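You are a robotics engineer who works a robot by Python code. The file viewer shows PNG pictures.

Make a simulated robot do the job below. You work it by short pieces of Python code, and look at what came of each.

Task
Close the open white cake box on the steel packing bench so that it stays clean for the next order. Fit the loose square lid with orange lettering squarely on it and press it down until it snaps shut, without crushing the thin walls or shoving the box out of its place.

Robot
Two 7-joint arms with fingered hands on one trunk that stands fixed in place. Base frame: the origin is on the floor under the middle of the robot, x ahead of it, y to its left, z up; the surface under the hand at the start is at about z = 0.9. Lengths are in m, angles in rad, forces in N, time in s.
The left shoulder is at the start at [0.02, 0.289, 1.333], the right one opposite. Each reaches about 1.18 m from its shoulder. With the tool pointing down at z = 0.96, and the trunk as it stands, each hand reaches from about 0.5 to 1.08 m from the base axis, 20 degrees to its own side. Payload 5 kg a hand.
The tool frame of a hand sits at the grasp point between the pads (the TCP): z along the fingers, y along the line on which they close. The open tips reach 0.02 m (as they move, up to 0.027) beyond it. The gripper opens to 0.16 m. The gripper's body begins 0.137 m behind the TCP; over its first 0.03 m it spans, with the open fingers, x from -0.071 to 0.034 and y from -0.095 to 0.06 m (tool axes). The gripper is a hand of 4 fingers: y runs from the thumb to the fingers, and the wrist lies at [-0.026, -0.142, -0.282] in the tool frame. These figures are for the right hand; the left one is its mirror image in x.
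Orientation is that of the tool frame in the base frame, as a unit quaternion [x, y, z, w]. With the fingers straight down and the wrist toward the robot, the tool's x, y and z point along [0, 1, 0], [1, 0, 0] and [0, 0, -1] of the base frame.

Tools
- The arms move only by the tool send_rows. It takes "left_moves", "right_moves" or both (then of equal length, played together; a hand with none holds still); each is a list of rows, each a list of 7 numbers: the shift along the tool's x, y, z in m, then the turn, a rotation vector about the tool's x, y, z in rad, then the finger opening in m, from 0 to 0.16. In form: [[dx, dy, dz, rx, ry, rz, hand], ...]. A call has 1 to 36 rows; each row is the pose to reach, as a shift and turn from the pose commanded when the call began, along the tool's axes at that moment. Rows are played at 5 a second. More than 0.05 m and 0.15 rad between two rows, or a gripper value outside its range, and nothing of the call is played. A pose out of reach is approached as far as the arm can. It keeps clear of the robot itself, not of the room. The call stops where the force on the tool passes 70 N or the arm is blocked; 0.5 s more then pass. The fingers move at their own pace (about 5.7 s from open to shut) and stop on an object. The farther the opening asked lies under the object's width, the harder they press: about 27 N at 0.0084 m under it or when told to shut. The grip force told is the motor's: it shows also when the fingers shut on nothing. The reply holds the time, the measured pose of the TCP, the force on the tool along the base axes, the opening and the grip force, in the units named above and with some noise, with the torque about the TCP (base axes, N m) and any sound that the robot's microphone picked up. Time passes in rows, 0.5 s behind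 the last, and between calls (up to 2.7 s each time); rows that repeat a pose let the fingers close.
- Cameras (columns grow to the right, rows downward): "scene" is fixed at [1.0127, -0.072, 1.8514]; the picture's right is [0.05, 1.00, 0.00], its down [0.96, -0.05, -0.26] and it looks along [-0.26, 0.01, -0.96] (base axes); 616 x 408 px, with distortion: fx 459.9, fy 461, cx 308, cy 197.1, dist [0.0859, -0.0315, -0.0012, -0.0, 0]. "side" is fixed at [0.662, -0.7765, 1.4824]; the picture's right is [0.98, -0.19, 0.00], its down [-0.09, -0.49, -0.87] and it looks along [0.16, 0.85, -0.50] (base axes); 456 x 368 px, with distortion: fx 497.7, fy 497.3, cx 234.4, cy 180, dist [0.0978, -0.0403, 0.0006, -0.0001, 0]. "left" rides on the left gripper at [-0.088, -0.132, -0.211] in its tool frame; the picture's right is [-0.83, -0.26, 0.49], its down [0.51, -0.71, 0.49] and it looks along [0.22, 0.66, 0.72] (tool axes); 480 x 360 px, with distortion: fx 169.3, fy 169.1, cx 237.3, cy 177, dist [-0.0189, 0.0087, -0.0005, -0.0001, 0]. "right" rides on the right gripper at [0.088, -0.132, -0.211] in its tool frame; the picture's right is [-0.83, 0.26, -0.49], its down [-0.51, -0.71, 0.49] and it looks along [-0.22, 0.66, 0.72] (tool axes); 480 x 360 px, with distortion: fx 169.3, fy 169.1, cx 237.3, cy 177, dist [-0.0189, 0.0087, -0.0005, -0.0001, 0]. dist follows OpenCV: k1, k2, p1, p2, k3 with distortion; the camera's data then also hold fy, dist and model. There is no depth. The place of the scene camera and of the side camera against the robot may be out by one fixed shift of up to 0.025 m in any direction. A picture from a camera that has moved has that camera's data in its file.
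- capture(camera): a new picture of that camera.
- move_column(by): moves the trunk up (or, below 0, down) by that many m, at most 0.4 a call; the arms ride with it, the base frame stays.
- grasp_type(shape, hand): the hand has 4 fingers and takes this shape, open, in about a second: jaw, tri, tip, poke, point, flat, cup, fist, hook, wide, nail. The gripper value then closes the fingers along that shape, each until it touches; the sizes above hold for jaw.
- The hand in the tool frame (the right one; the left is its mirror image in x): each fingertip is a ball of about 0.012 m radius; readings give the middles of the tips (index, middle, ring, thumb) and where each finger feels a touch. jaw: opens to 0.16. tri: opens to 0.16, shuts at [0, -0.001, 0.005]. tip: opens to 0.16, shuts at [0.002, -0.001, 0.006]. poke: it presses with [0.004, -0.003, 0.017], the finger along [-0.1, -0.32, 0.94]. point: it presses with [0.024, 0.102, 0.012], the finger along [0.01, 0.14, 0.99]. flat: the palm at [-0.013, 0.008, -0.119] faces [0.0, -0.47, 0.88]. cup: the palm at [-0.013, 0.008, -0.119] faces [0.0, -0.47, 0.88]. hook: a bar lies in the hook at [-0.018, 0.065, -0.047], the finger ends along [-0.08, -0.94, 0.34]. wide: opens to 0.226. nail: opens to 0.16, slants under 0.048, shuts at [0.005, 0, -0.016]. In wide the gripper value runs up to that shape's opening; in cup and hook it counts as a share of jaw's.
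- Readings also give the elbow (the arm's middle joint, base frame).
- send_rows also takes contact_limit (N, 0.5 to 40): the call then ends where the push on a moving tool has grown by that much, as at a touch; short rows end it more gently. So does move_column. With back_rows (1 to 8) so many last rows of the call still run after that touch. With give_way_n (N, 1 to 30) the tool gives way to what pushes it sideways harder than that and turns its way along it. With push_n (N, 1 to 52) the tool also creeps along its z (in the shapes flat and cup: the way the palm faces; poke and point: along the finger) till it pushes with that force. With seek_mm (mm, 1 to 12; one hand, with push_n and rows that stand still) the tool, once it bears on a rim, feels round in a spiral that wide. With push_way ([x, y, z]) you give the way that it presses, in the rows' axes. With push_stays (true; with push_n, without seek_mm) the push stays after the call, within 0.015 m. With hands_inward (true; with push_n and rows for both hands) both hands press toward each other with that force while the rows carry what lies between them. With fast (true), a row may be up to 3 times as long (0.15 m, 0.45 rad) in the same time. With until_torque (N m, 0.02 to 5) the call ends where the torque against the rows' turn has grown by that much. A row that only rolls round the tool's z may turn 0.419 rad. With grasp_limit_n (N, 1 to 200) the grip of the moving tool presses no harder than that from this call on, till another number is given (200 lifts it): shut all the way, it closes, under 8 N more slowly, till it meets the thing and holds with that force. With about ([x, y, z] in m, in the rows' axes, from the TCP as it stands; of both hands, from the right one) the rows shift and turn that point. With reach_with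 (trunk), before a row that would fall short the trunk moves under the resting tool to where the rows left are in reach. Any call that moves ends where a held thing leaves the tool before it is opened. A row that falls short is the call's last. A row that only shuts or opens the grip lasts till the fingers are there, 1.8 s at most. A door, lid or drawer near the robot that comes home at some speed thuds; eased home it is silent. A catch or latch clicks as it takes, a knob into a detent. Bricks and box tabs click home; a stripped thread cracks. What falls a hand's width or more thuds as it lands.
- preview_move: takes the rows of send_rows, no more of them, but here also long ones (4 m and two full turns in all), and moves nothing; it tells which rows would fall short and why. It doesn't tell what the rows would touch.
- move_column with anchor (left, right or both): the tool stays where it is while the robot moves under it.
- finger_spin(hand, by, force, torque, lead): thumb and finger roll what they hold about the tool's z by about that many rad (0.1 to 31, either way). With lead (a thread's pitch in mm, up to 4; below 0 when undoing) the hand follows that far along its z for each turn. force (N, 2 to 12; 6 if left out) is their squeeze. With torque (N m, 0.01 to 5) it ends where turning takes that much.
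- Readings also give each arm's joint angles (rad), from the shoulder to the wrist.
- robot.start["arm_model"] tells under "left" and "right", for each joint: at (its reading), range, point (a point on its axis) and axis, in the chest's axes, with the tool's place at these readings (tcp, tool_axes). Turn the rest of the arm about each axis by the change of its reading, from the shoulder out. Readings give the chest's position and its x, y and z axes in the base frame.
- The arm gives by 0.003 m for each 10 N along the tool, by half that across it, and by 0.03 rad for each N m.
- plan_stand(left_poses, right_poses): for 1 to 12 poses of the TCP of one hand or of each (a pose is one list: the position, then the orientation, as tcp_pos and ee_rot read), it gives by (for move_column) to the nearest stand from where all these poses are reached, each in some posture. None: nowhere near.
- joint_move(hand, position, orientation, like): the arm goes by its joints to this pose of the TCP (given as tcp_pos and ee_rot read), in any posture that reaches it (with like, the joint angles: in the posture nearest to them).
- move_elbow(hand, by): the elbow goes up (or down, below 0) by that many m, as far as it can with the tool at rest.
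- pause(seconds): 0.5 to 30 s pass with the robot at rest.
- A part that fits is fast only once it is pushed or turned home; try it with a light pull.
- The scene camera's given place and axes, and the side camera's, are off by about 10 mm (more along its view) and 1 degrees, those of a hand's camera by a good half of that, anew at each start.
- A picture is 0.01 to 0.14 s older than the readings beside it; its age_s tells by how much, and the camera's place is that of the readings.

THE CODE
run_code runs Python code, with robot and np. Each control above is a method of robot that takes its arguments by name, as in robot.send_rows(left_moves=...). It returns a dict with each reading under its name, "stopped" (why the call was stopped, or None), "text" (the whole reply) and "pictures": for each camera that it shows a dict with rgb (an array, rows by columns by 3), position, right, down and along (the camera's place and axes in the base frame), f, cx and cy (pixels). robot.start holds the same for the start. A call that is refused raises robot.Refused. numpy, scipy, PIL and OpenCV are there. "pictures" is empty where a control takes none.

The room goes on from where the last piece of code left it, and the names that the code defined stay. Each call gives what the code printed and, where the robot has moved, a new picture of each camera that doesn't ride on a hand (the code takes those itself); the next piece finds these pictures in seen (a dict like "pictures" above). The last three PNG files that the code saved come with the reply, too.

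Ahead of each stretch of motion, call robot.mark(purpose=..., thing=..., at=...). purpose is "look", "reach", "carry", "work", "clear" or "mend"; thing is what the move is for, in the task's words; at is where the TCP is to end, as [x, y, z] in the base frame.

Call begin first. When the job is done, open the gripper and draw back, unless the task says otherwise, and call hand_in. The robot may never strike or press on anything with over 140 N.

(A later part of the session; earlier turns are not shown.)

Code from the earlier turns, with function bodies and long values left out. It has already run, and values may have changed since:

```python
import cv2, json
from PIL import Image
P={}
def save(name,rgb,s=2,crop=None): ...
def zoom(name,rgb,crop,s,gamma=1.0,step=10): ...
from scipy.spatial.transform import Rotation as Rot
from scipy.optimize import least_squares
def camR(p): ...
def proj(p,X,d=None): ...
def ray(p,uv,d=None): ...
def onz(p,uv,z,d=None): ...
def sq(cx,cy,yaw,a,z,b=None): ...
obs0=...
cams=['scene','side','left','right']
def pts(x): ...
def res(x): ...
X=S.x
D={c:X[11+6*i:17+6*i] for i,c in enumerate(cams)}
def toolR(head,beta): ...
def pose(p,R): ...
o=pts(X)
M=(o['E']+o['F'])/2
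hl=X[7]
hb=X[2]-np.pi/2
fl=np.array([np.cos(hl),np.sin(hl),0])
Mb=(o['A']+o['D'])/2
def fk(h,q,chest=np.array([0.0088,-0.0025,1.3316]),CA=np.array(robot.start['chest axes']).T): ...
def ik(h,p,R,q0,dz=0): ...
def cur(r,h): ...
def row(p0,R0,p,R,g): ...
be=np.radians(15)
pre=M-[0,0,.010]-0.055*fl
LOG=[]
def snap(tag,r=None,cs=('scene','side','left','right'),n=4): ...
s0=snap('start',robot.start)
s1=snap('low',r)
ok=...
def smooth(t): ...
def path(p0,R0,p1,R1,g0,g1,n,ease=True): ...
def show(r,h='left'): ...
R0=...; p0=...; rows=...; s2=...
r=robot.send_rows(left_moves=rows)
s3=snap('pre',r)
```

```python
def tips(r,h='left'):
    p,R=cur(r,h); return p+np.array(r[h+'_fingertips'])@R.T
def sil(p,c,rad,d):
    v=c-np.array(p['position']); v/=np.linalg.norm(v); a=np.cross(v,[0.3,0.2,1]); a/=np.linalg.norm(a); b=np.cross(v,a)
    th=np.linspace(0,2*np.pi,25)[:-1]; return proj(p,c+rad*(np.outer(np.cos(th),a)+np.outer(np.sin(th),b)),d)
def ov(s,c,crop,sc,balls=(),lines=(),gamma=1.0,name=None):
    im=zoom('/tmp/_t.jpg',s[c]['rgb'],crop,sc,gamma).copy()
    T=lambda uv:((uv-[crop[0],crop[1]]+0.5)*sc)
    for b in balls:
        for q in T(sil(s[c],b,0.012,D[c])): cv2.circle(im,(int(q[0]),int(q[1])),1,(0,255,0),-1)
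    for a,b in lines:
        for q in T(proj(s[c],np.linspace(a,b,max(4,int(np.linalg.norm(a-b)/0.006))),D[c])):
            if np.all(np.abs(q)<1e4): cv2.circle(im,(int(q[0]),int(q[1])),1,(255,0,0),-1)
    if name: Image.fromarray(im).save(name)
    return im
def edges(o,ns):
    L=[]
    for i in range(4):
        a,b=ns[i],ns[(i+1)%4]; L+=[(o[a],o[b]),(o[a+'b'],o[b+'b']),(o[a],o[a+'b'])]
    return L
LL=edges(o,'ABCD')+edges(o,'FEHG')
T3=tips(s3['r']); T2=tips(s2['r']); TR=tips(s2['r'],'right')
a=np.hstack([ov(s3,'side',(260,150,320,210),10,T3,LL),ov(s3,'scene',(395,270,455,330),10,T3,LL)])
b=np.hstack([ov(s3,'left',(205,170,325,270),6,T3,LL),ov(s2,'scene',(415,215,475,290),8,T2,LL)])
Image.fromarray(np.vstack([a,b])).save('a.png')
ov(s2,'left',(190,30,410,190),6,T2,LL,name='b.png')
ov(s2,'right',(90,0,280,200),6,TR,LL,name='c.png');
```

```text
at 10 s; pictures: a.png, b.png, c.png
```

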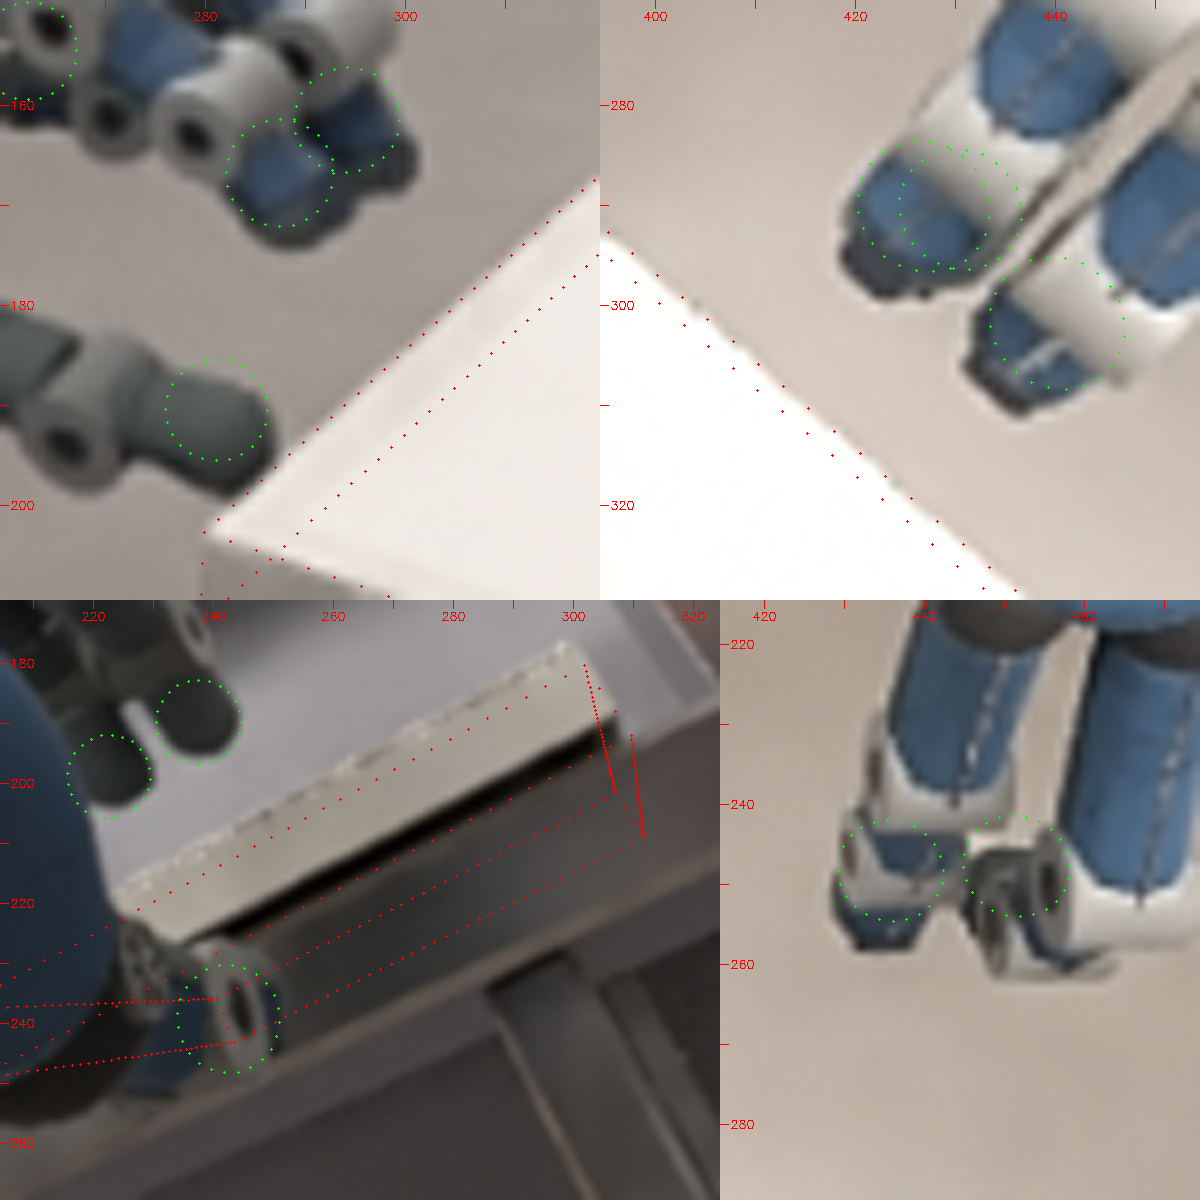

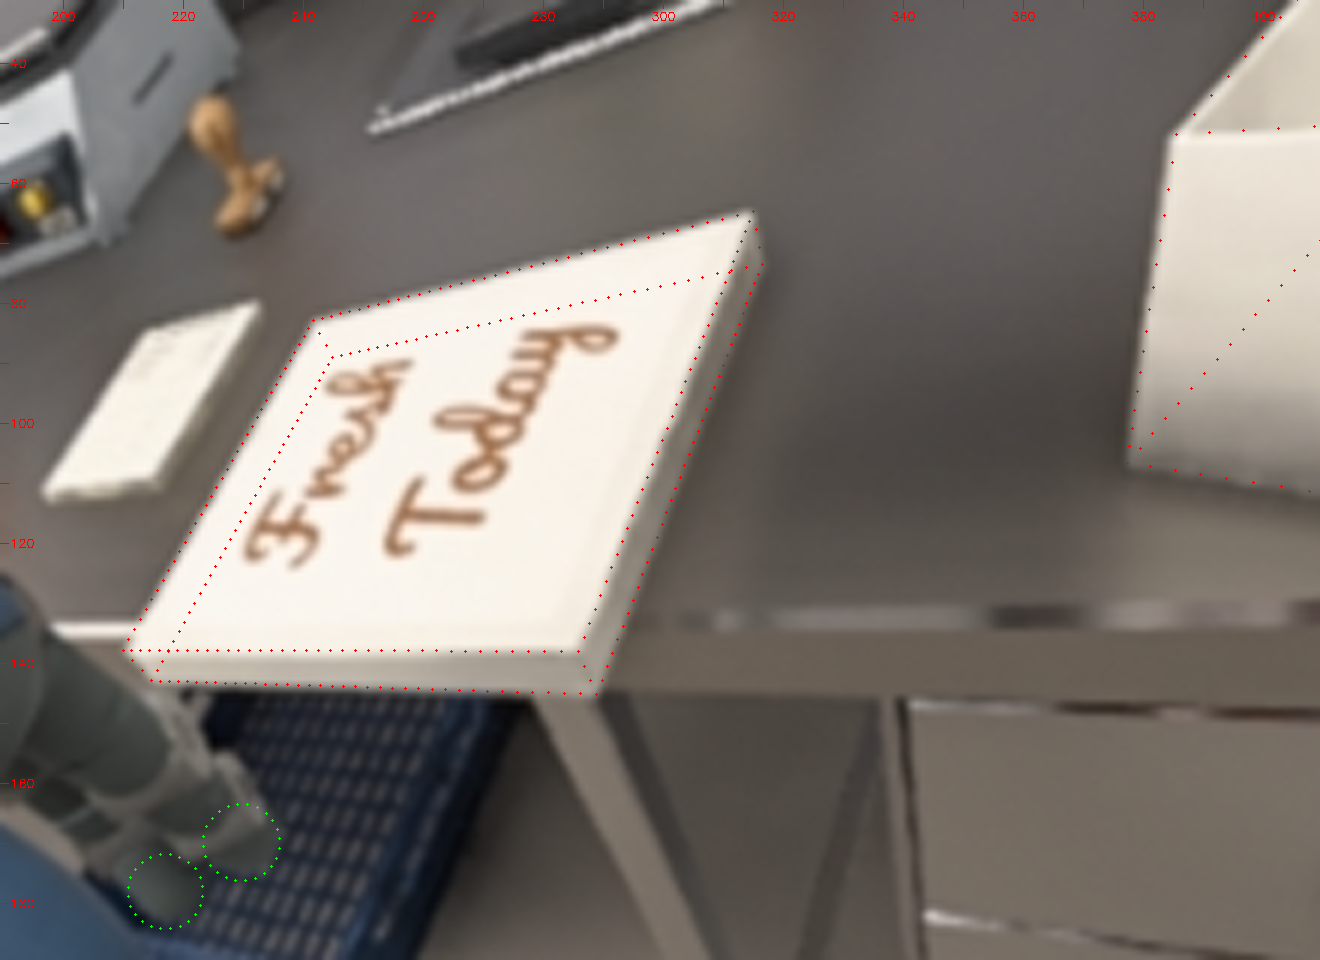

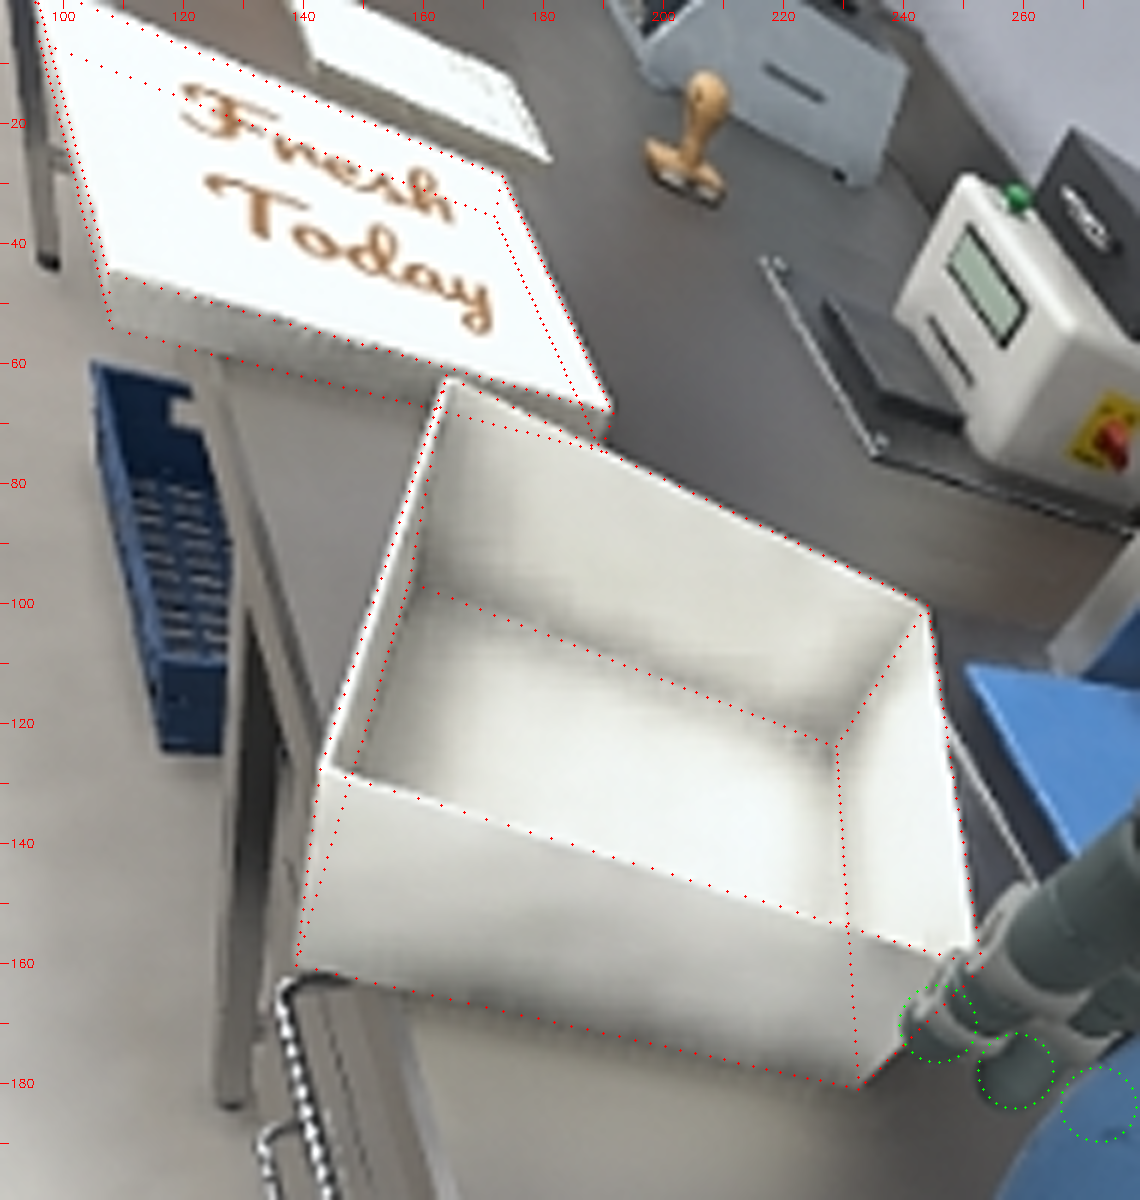

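```python
OB=[]  # (snap idx, cam, name, uv, sigma)
SN=[s0,s2,s3]
for c in cams:
    for n,uv in obs0[c].items(): OB.append((0,c,n,uv,0.5))
for n,uv in dict(G=(241.3,82.8),H=(315,64.5),F=(210.5,138.2),E=(286.3,138.3),Eb=(289,145.7),Fb=(214.8,143.5),D=(384.5,52),Db=(377.3,106.8)).items(): OB.append((1,'left',n,uv,0.5))
for n,uv in dict(A=(142.8,127.5),Ab=(138.7,160.5),Bb=(233.2,180.8),C=(244.3,100.5),D=(163.7,62),H=(191.7,67.5),G=(173.5,28.8),E=(107.2,44.5),Eb=(107.8,54.2)).items(): OB.append((1,'right',n,uv,0.5))
OB+=[(1,'scene',0,(434.3,252.0),1.2),(2,'side',0,(288.7,169.0),0.6),(2,'side',1,(295.5,163.7),1),(2,'side',3,(281.7,193.3),0.5),(2,'scene',0,(425.3,293.3),1),(2,'scene',1,(437.8,304.5),1),
(2,'left',0,(237.7,188.8),0.4),(2,'left',1,(223.0,197.0),0.4),(2,'left','E',(299.0,176.2),0.4),(2,'left','Eb',(307.3,188.5),0.4),(2,'left','D',(342.3,131.0),0.5),
(2,'left',('E','F'),(222.8,217.5),0.5),(2,'left',('Eb','Fb'),(235.5,226.3),0.5),(2,'left',('D','A'),(434.5,59.5),0.7)]
def linedist(p,a,b,uv,d):
    q=proj(p,np.linspace(a,b,40),d); i=min(np.argmin(np.linalg.norm(q-uv,axis=1)),38); t=q[i+1]-q[i]; t/=np.linalg.norm(t); e=np.array(uv)-q[i]
    return t[0]*e[1]-t[1]*e[0]
def res2(x,verbose=False):
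    o=pts(x); r=[]; sh=x[35:38]; he=x[38:].reshape(-1,6)  # L0,L1,L2,R0,R1
    for k,c,n,uv,sg in OB:
        d=x[11+6*cams.index(c):17+6*cams.index(c)]; s=SN[k]
        def W(n):
            if isinstance(n,int):
                T=tips(s['r'])[n]
                if c=='left': return T
                p=cur(s['r'],'left')[0]; return p+he[k][:3]+Rot.from_rotvec(he[k][3:]).apply(T-p)
            if c in('left','right'):
                e=he[k if c=='left' else 3+k]; p=cur(s['r'],c)[0]; return p+Rot.from_rotvec(-e[3:]).apply(o[n]-p-e[:3])
            return o[n]
        e=[linedist(s[c],W(n[0]),W(n[1]),uv,d)] if isinstance(n,tuple) else proj(s[c],W(n),d)[0]-uv
        if verbose and (np.abs(e).max()>0.6 or k==2): print(k,c,n,np.round(e,1))
        r+=list(np.array(e)/sg)
    for i,c in enumerate(cams):
        d=x[11+6*i:17+6*i]
        if i<2: r+=list((d[:3]-camR(P[c]).T@sh)/[0.006,0.006,0.01])+list(d[3:]/0.011)
        else: r+=list(d[:3]/[0.0035,0.0035,0.005])+list(d[3:]/0.006)
    r+=list(sh/0.012); r+=list((he/[.0012,.0012,.0012,.003,.003,.003]).ravel())
    return np.array(r)
S2=least_squares(res2,np.r_[X,np.zeros(30)],x_scale=0.01); X2=S2.x; res2(X2,True)
sd=np.sqrt(np.diag(np.linalg.inv(S2.jac.T@S2.jac)))
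print(X2[:11],sd[:11],S2.cost); print(X2[11:35].reshape(4,6),X2[35:38]); print(X2[38:].reshape(-1,6))
D={c:X2[11+6*i:17+6*i] for i,c in enumerate(cams)}; o=pts(X2); LL=edges(o,'ABCD')+edges(o,'FEHG')
print((o['E']+o['F'])/2,M)
a=np.hstack([ov(s3,'side',(260,150,320,210),10,T3,LL),ov(s3,'scene',(395,270,455,330),10,T3,LL)])
b=np.hstack([ov(s3,'left',(205,170,325,270),6,T3,LL),ov(s2,'scene',(415,215,475,290),8,T2,LL)])
Image.fromarray(np.vstack([a,b])).save('a.png')
a=np.hstack([ov(s2,'side',(155,120,275,180),10,T2,LL)])
b=np.hstack([ov(s0,'side',(190,205,250,265),10,tips(robot.start,'right'),LL),ov(s2,'scene',(80,130,155,205),8,TR,LL)])
Image.fromarray(np.vstack([a,b])).save('b.png')
print(s3['left']['position'],cur(s3['r'],'left')[0]+cur(s3['r'],'left')[1]@[-0.088,-0.132,-0.211])
```

```text
0 side Eb [-0.6  0.4]
0 side Hb [-0.2  0.7]
0 left E [-1.1 -0.4]
0 left F [0.  0.7]
1 left E [-0.8 -0.2]
1 scene 0 [ 0.8 -0.8]
2 side 0 [0.2 0.2]
2 side 1 [0.1 0.2]
2 side 3 [ 0.7 -0.3]
2 scene 0 [-0.4 -1.1]
2 scene 1 [ 0.3 -0.7]
2 left 0 [ 0.  -0.2]
2 left 1 [0.  0.4]
2 left E [ 0.3 -0. ]
2 left Eb [-0.1 -0.3]
2 left D [-0.6 -0.1]
2 left ('E', 'F') [0.8]
2 left ('Eb', 'Fb') [-0.2]
2 left ('D', 'A') [-0.7]
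[ 0.817  -0.2386  0.3956  0.2178  0.096   1.0681  0.065  -0.7861  0.2274  0.0245  0.899 ] [0.0014 0.0018 0.0031 0.0009 0.0006 0.0013 0.0012 0.0031 0.001  0.0005 0.0012] 32.380916121007175
[[ 0.0062 -0.0114  0.0133 -0.0005  0.002   0.0042]
 [-0.0132  0.0005 -0.0031 -0.0034  0.0004  0.0011]
 [ 0.0013  0.0017 -0.0058 -0.0024 -0.0042  0.0023]
 [-0.0012 -0.0008  0.001   0.     -0.0013 -0.0091]] [-0.0114  0.0044 -0.0027]
[[ 0.0003  0.0003  0.0002 -0.0002  0.0002 -0.0006]
 [ 0.0009  0.0005  0.0009  0.0009 -0.0008 -0.0004]
 [-0.0011 -0.001  -0.001  -0.0005  0.0011  0.0011]
 [-0.0001 -0.0001  0.0001 -0.0011  0.0004  0.0013]
 [ 0.0002  0.0003 -0.0002 -0.0004  0.0003  0.0003]]
[0.9877 0.1454 0.9235] [0.9919 0.1433 0.9191]
[0.7228 0.2912 0.8385] [0.7246 0.2914 0.838 ]
at 10 s; pictures: a.png, b.png
```

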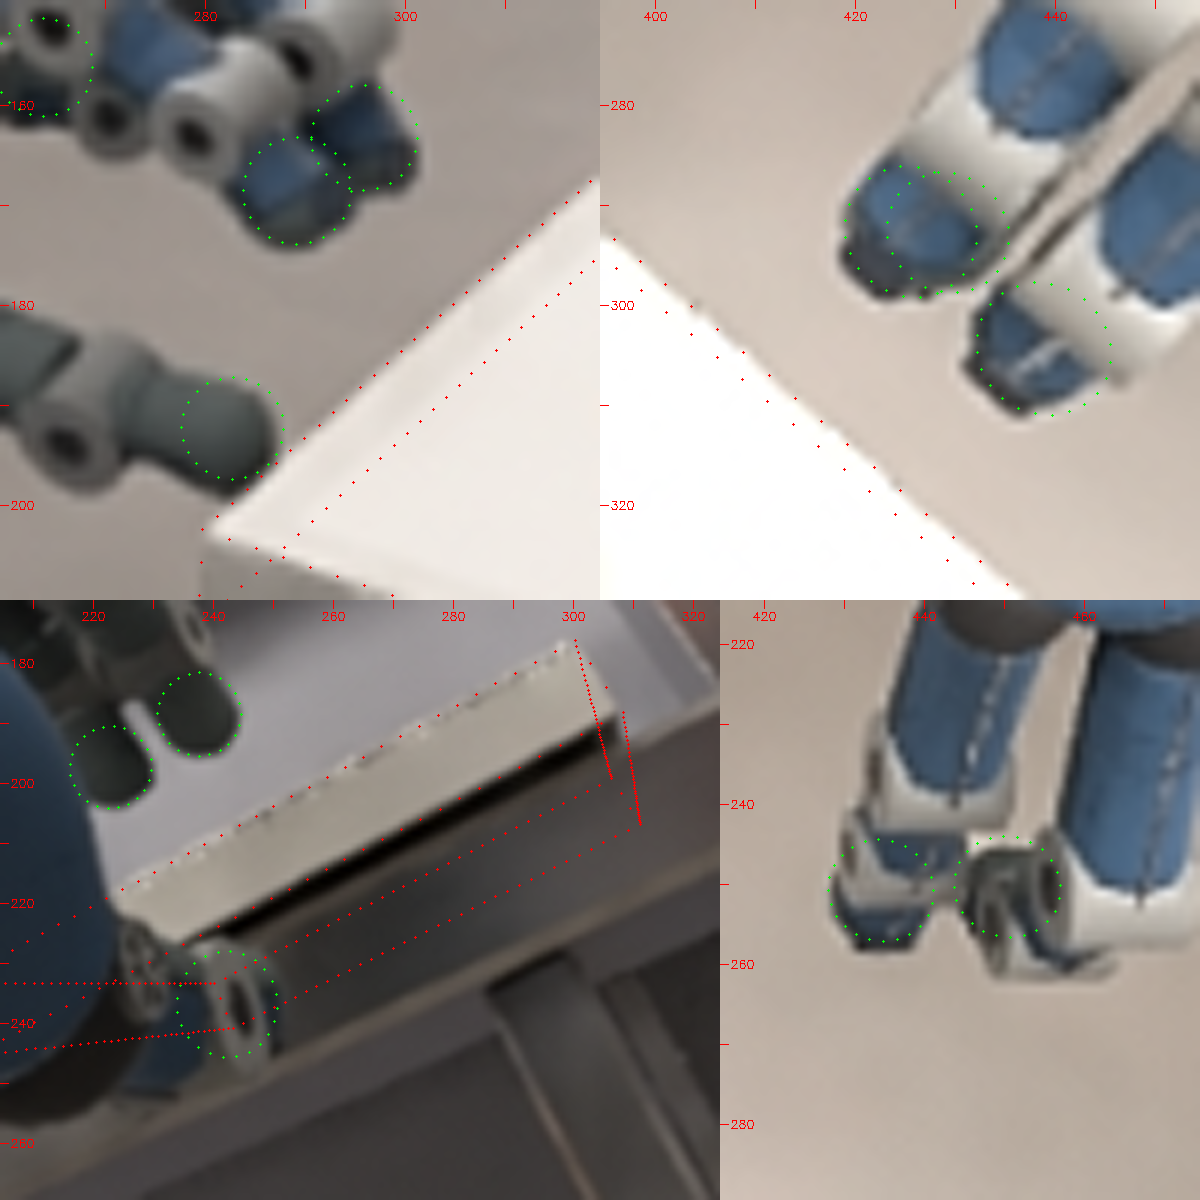

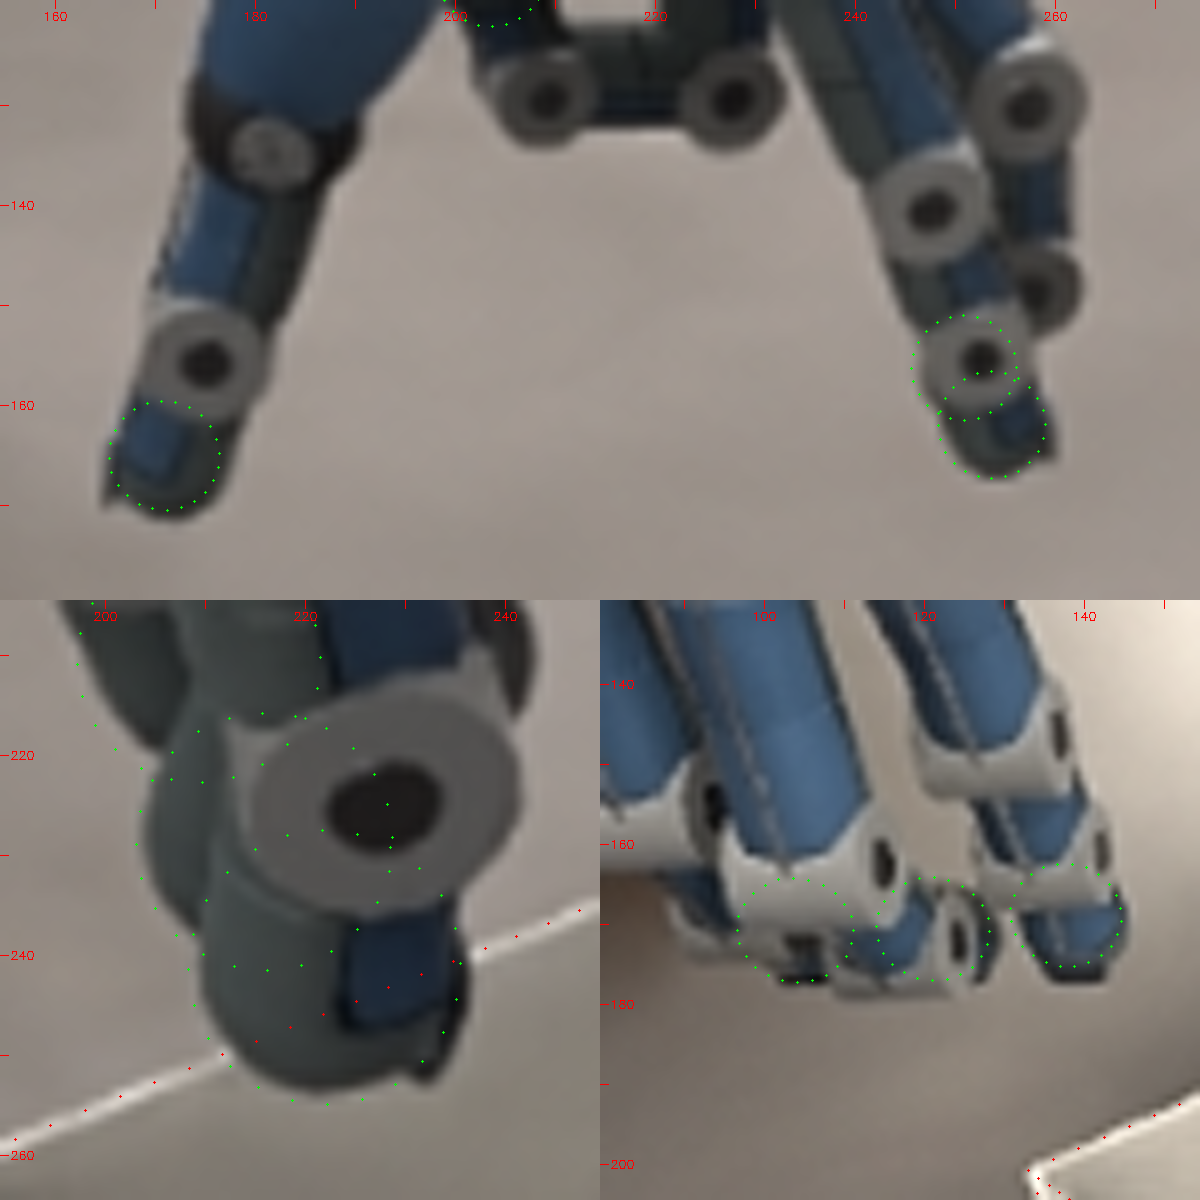

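```python
M=(o['E']+o['F'])/2; hl=X2[7]; hb=X2[2]-np.pi/2
fl=np.array([np.cos(hl),np.sin(hl),0]); fb=np.array([np.cos(hb),np.sin(hb),0])
G=M-0.004*fl; G[2]=0.9155; G+=[0.0008,0.0008,0]
p0,R0=cur(r,'left')
robot.mark(purpose='reach',thing='square lid with orange lettering',at=[float(v) for v in G])
r=robot.send_rows(left_moves=path(p0,R0,G,toolR(hl,be),0.055,0.038,7)); show(r)
s4=snap('in',r); T4=tips(r); print([( (t-M)@fl,t[2]) for t in T4])
def trio(s,T,LL,name):
    c=T[[0,1,3]].mean(0); ims=[]
    for cam,w,sc in [('side',30,10),('scene',30,10),('left',50,6),('right',30,10)]:
        u=proj(s[cam],c,D[cam])[0].astype(int); H,W=s[cam]['rgb'].shape[:2]; u=np.clip(u,[w,w],[W-w,H-w])
        ims.append(ov(s,cam,(u[0]-w,u[1]-w,u[0]+w,u[1]+w),sc,T,LL))
    Image.fromarray(np.vstack([np.hstack(ims[:2]),np.hstack(ims[2:])])).save(name)
trio(s4,T4,LL,'a.png')
```

```text
time: 12.3
left_tcp_pos: [0.9822, 0.1508, 0.9152]
left_ee_rot: [0.733, 0.304, 0.232, 0.563]
left_force: [-0.4, 0.3, -0.6]
left_ft_torque: [0.02, 0.0, 0.01]
left_grip_width: 0.0391
left_grip_force: 0.1
left_shape: tri
left_fingertips: [[-0.0154, 0.0308, 0.006], [0.0152, 0.0307, 0.0063], [0.0454, -0.0109, -0.0872], [-0.0004, -0.0336, 0.0043]]
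left_joint angles: [1.508, 0.452, 0.85, 0.88, -1.595, 1.089, 0.454]
left_elbow: [0.4311, 0.4612, 1.0777]
left joints allow a turn about the tool's z of: [0.524, -4.014]
trunk travel left (down, up): [-0.126, 0.564]
chest position: [0.0082, -0.0007, 1.1243]
[(np.float64(0.006032970700961635), np.float64(0.9434317765752656)), (np.float64(0.0062991791302256985), np.float64(0.9431905065277492)), (np.float64(-0.094778900023459), np.float64(0.9271377519995042)), (np.float64(-0.012273672227413992), np.float64(0.8816327612848801))]
at 12 s; pictures: scene, side, a.png
```

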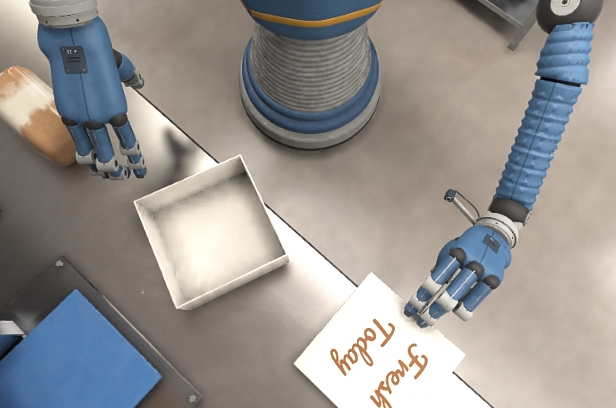

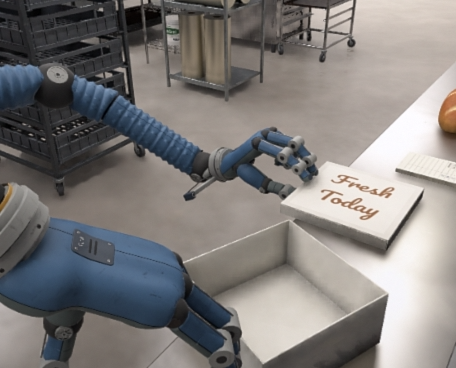

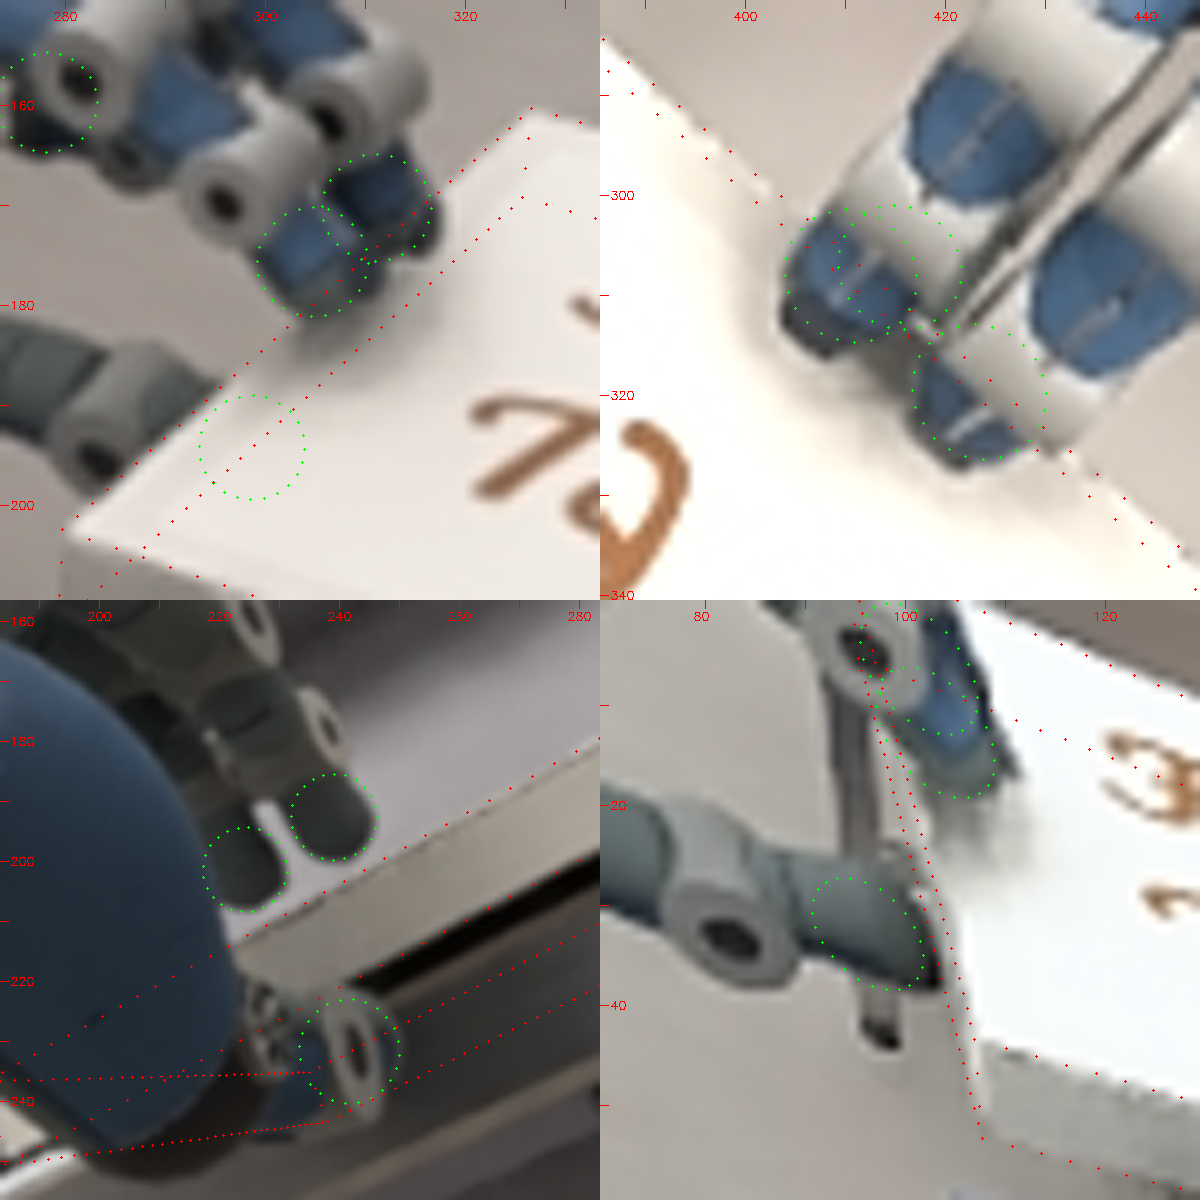

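```python
ps=[robot.capture(camera='left')['pictures']['left'] for i in range(6)]
print(np.array([p['position'] for p in ps])); print(np.array([p['along'] for p in ps])); print([np.abs(ps[0]['rgb'].astype(float)-p['rgb']).mean() for p in ps])
for s in (s0,s1,s2,s3,s4):
    p,R=cur(s['r'],'left'); a,B,_=fk('left',s['r']['left_joint angles'],np.array(s['r']['chest position']))
    print(s['tag'],p,R.T@(s['left']['position']-p),Rot.from_matrix(R.T@camR(s['left'])).as_rotvec(),a-p)
zoom('a.png',s4['right']['rgb'],(70,0,130,60),18);
```

```text
[[0.7523 0.256  0.8442]
 [0.7523 0.256  0.8442]
 [0.7523 0.256  0.8442]
 [0.7523 0.256  0.8442]
 [0.7523 0.256  0.8442]
 [0.7523 0.256  0.8442]]
[[ 0.7691 -0.4582  0.4455]
 [ 0.7691 -0.4582  0.4455]
 [ 0.7691 -0.4582  0.4455]
 [ 0.7691 -0.4582  0.4455]
 [ 0.7691 -0.4582  0.4455]
 [ 0.7691 -0.4582  0.4455]]
[np.float64(0.0), np.float64(11.376882716049384), np.float64(5.113435570987654), np.float64(8.18603202160494), np.float64(10.62860725308642), np.float64(6.441041666666667)]
start [0.7886 0.2014 1.1724] [-0.0884 -0.1313 -0.2127] [-0.541  -0.8819 -2.5127] [-0.01   -0.0001  0.0053]
low [0.7872 0.2013 1.1652] [-0.0909 -0.1303 -0.21  ] [-0.5408 -0.8765 -2.5118] [-0.0083 -0.0001  0.0063]
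low2 [0.7871 0.1996 0.9651] [-0.0885 -0.1288 -0.211 ] [-0.5399 -0.8791 -2.5116] [-0.0077  0.0011  0.0058]
pre [0.9546 0.1839 0.9104] [-0.0894 -0.1319 -0.2122] [-0.5417 -0.8821 -2.509 ] [-0.0104  0.0006  0.0079]
in [0.9822 0.1508 0.9152] [-0.0882 -0.1301 -0.2104] [-0.5433 -0.8805 -2.5112] [-0.0077  0.0007  0.0106]
at 12 s; pictures: a.png
```

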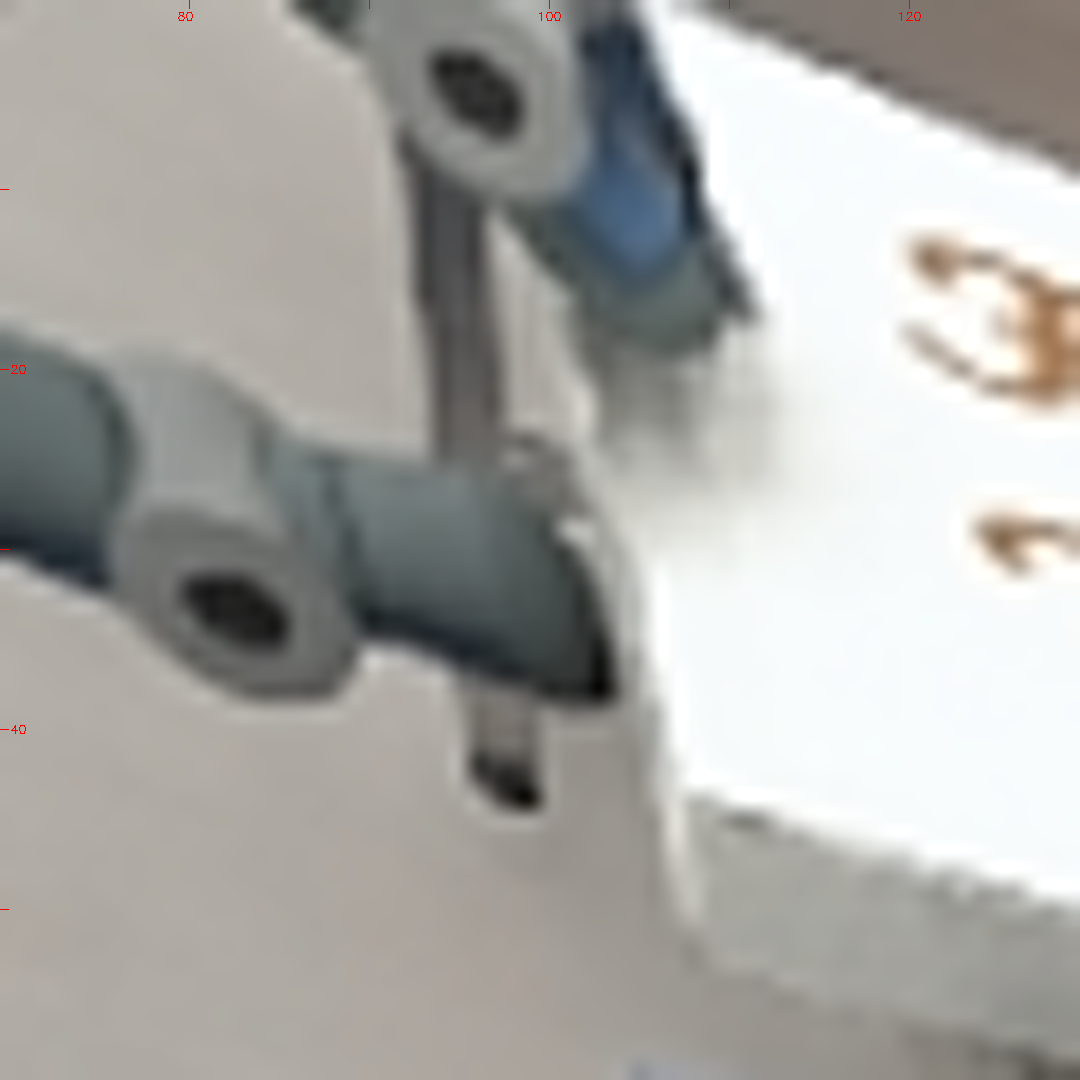

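```python
CT={}
for h in ('left','right'):
    ts=[];Rs=[]
    for s in (s0,s1,s2,s3,s4):
        p,R=cur(s['r'],h); ts.append(R.T@(s[h]['position']-p)); Rs.append(R.T@camR(s[h]))
    CT[h]=(0.5*np.mean(ts,0)+0.5*np.array([-0.088 if h=='left' else 0.088,-0.132,-0.211]),Rot.from_matrix(Rs).mean().as_matrix())
def hp(s,h='left'):
    R=camR(s[h])@CT[h][1].T; return s[h]['position']-R@CT[h][0],R
def tips2(s,h='left'):
    p,R=hp(s,h); return p+np.array(s['r'][h+'_fingertips'])@R.T
p0,R0=hp(s4); print(p0,(p0-M)@fl)
G=p0+0.004*fl; R1=toolR(hl,np.radians(11))
rows=path(p0,R0,G,R1,0.038,0.034,3)+[row(p0,R0,G,R1,0.030),row(p0,R0,G,R1,0.0)]
robot.mark(purpose='reach',thing='square lid with orange lettering',at=[float(v) for v in G])
r=robot.send_rows(left_moves=rows,grasp_limit_n=12); show(r)
s5=snap('grip',r); T5=tips2(s5); print([((t-M)@fl,t[2]) for t in T5])
trio(s5,T5,LL,'a.png'); ov(s5,'side',(240,130,440,270),7,T5,LL,name='b.png');
```

```text
[0.9833 0.1507 0.9163] -0.00689129379716789
time: 15.1
left_tcp_pos: [0.9873, 0.1467, 0.9151]
left_ee_rot: [0.713, 0.293, 0.245, 0.588]
left_force: [-0.3, 0.6, 0.3]
left_mean force: [0.04, 0.18, 0.17]
left_ft_torque: [0.02, -0.01, -0.02]
left_grip_width: 0.0193
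left_grip_force: 12.3
left_shape: tri
left_fingertips: [[-0.0146, 0.0228, 0.0058], [0.0159, 0.023, 0.0064], [0.0453, -0.0103, -0.0996], [-0.0001, -0.0252, 0.0053]]
left_touch: [[-0.0145, 0.0134, 0.009], [0.0163, 0.0128, 0.0083], -, [-0.001, -0.0129, 0.006]]
left_joint angles: [1.445, 0.403, 0.873, 0.771, -1.588, 1.166, 0.471]
left_elbow: [0.4337, 0.4411, 1.0504]
left joints allow a turn about the tool's z of: [0.349, -4.014]
trunk travel left (down, up): [-0.126, 0.564]
chest position: [0.0082, -0.0008, 1.1243]
[(np.float64(0.009912290720159561), np.float64(0.9373613701386737)), (np.float64(0.010637784857771185), np.float64(0.9376235320090819)), (np.float64(-0.09963536684393684), np.float64(0.9250063562820617)), (np.float64(0.0004497969258692896), np.float64(0.8903959417800792))]
at 15 s; pictures: scene, side, a.png, b.png
```

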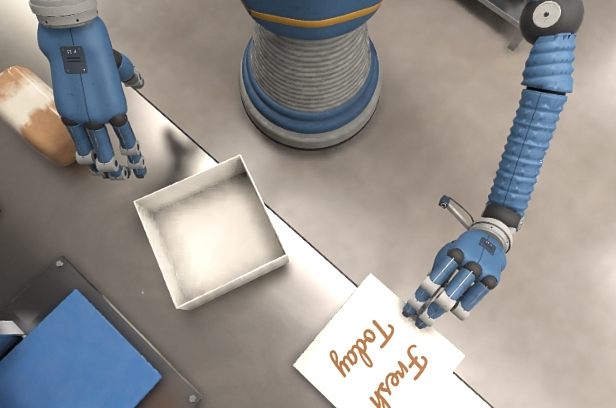

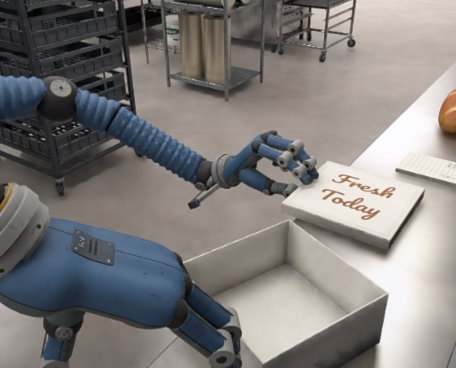

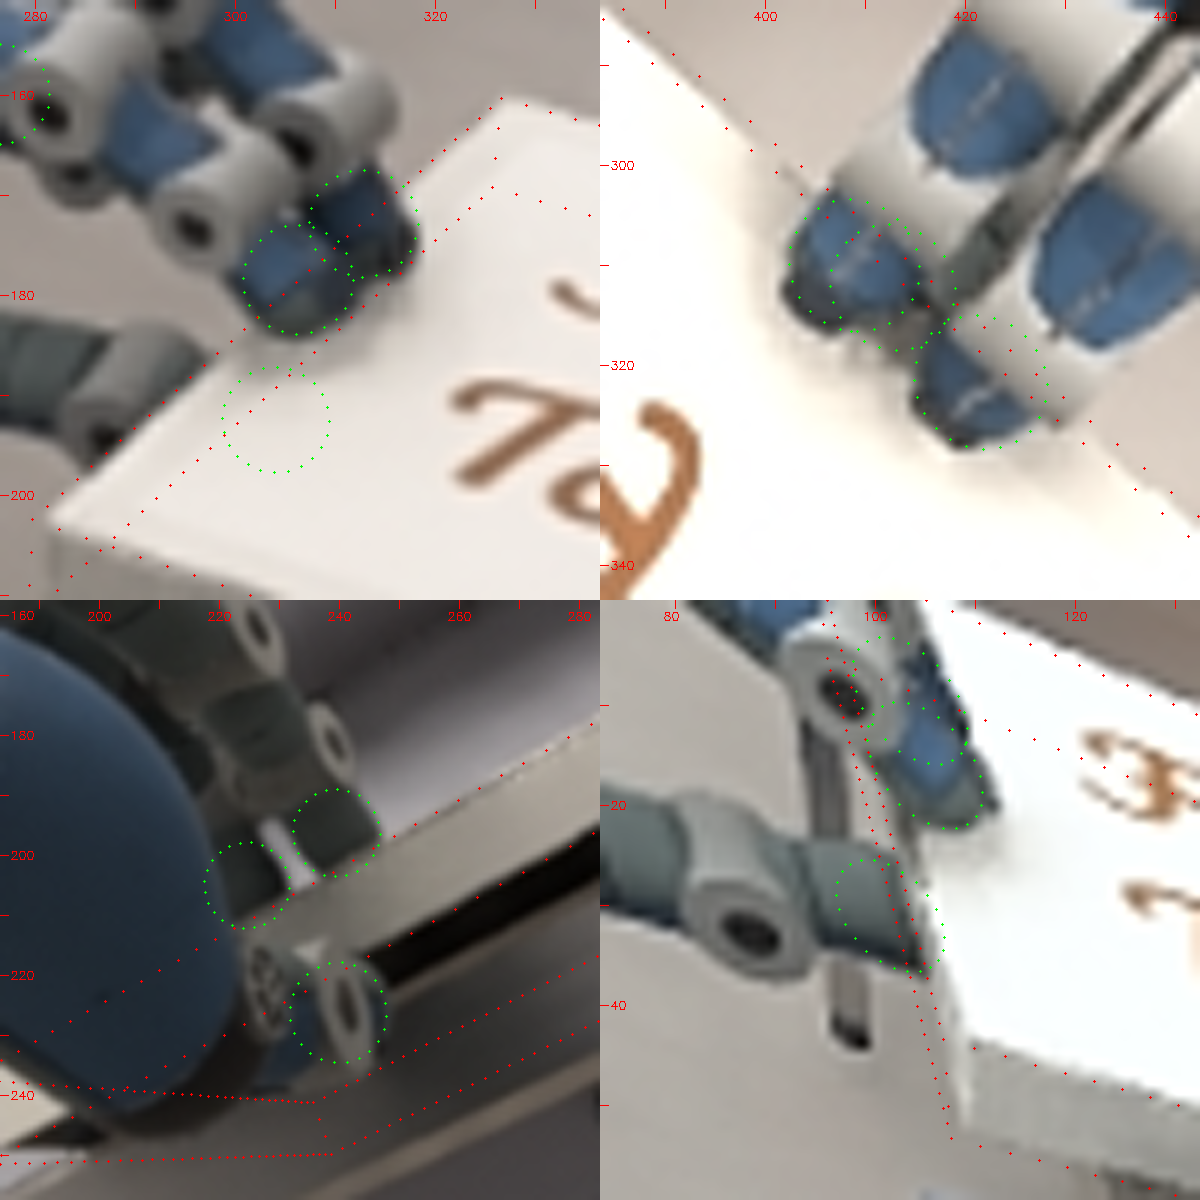

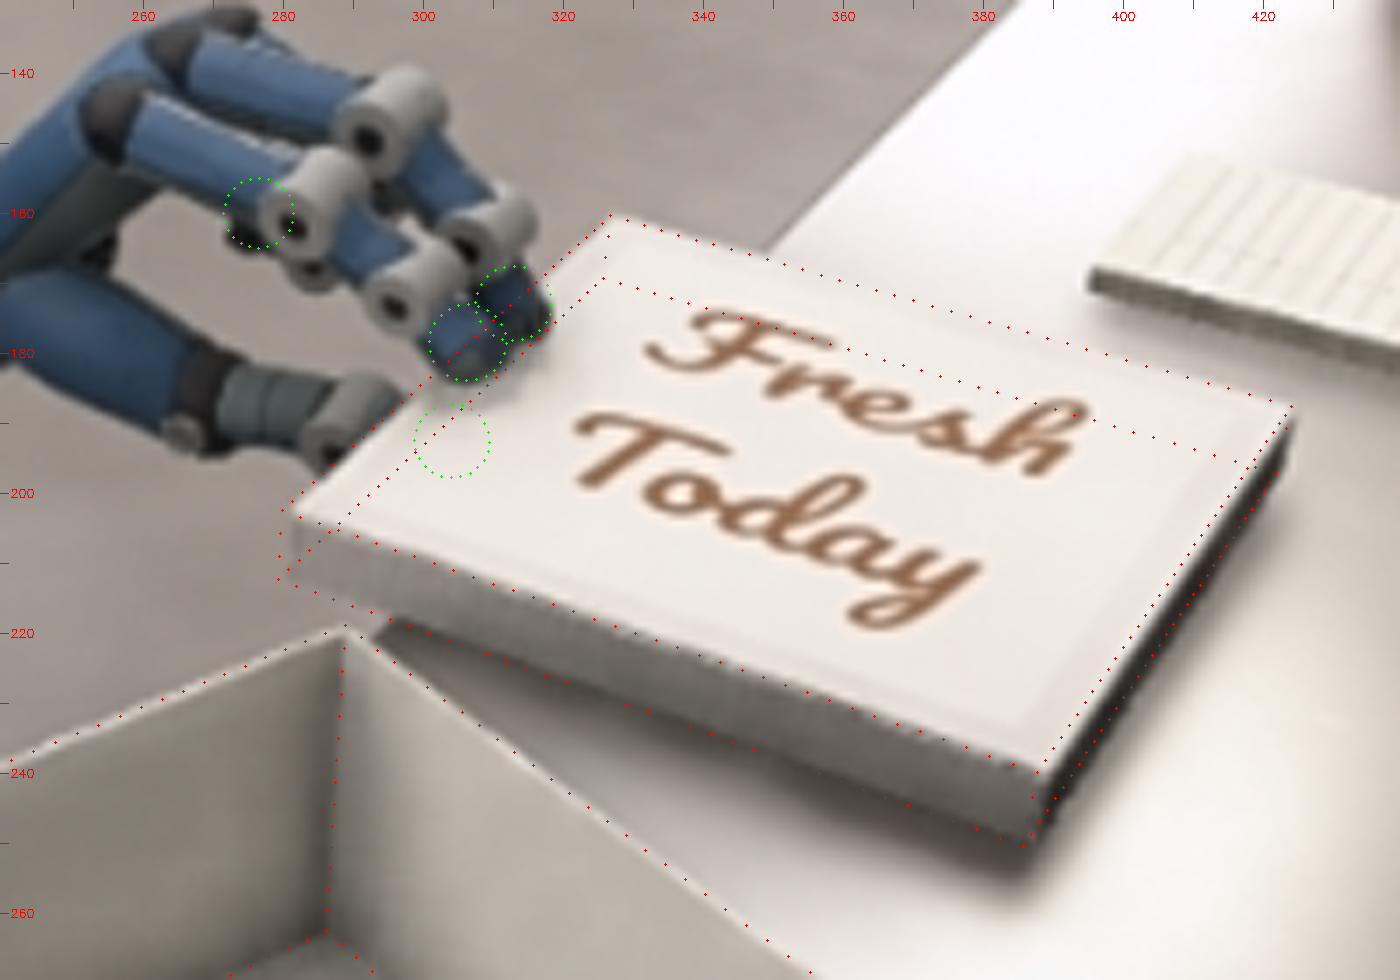

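```python
p0,R0=hp(s5)
G=p0+[-0.008,-0.008,0.06]
robot.mark(purpose='carry',thing='square lid with orange lettering',at=[float(v) for v in G])
r=robot.send_rows(left_moves=path(p0,R0,G,R0,0,0,8)); show(r)
s6=snap('lift',r); T6=tips2(s6)
p1,R1=hp(s6)
o2={k:(p1+R1@R0.T@(v+0.002*fl-p0) if k[0] in 'EFGH' else v) for k,v in o.items()}
L2=edges(o2,'FEHG')
trio(s6,T6,L2,'a.png'); ov(s6,'side',(240,100,440,260),7,T6,L2,name='b.png'); ov(s6,'left',(180,130,360,280),7,T6,L2,0.6,name='c.png');
```

```text
time: 16.7
left_tcp_pos: [0.9798, 0.1385, 0.9617]
left_ee_rot: [0.713, 0.295, 0.246, 0.587]
left_force: [0.0, 0.3, 0.3]
left_ft_torque: [0.04, 0.04, 0.02]
left_grip_width: 0.0056
left_grip_force: 0.1
left_shape: tri
left_fingertips: [[-0.0151, 0.0157, 0.0055], [0.0149, 0.0144, 0.0059], [0.0449, -0.011, -0.0876], [0.0, -0.0155, 0.0049]]
left_joint angles: [1.546, 0.459, 0.866, 0.932, -1.555, 1.114, 0.405]
left_elbow: [0.4339, 0.4654, 1.0927]
left joints allow a turn about the tool's z of: [0.698, -4.189]
trunk travel left (down, up): [-0.127, 0.563]
chest position: [0.008, -0.0008, 1.1243]
stopped in row 6 (left hand): the held thing left the tool; the commanded pose is now the measured one
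at 17 s; pictures: scene, side, a.png, b.png, c.png
```

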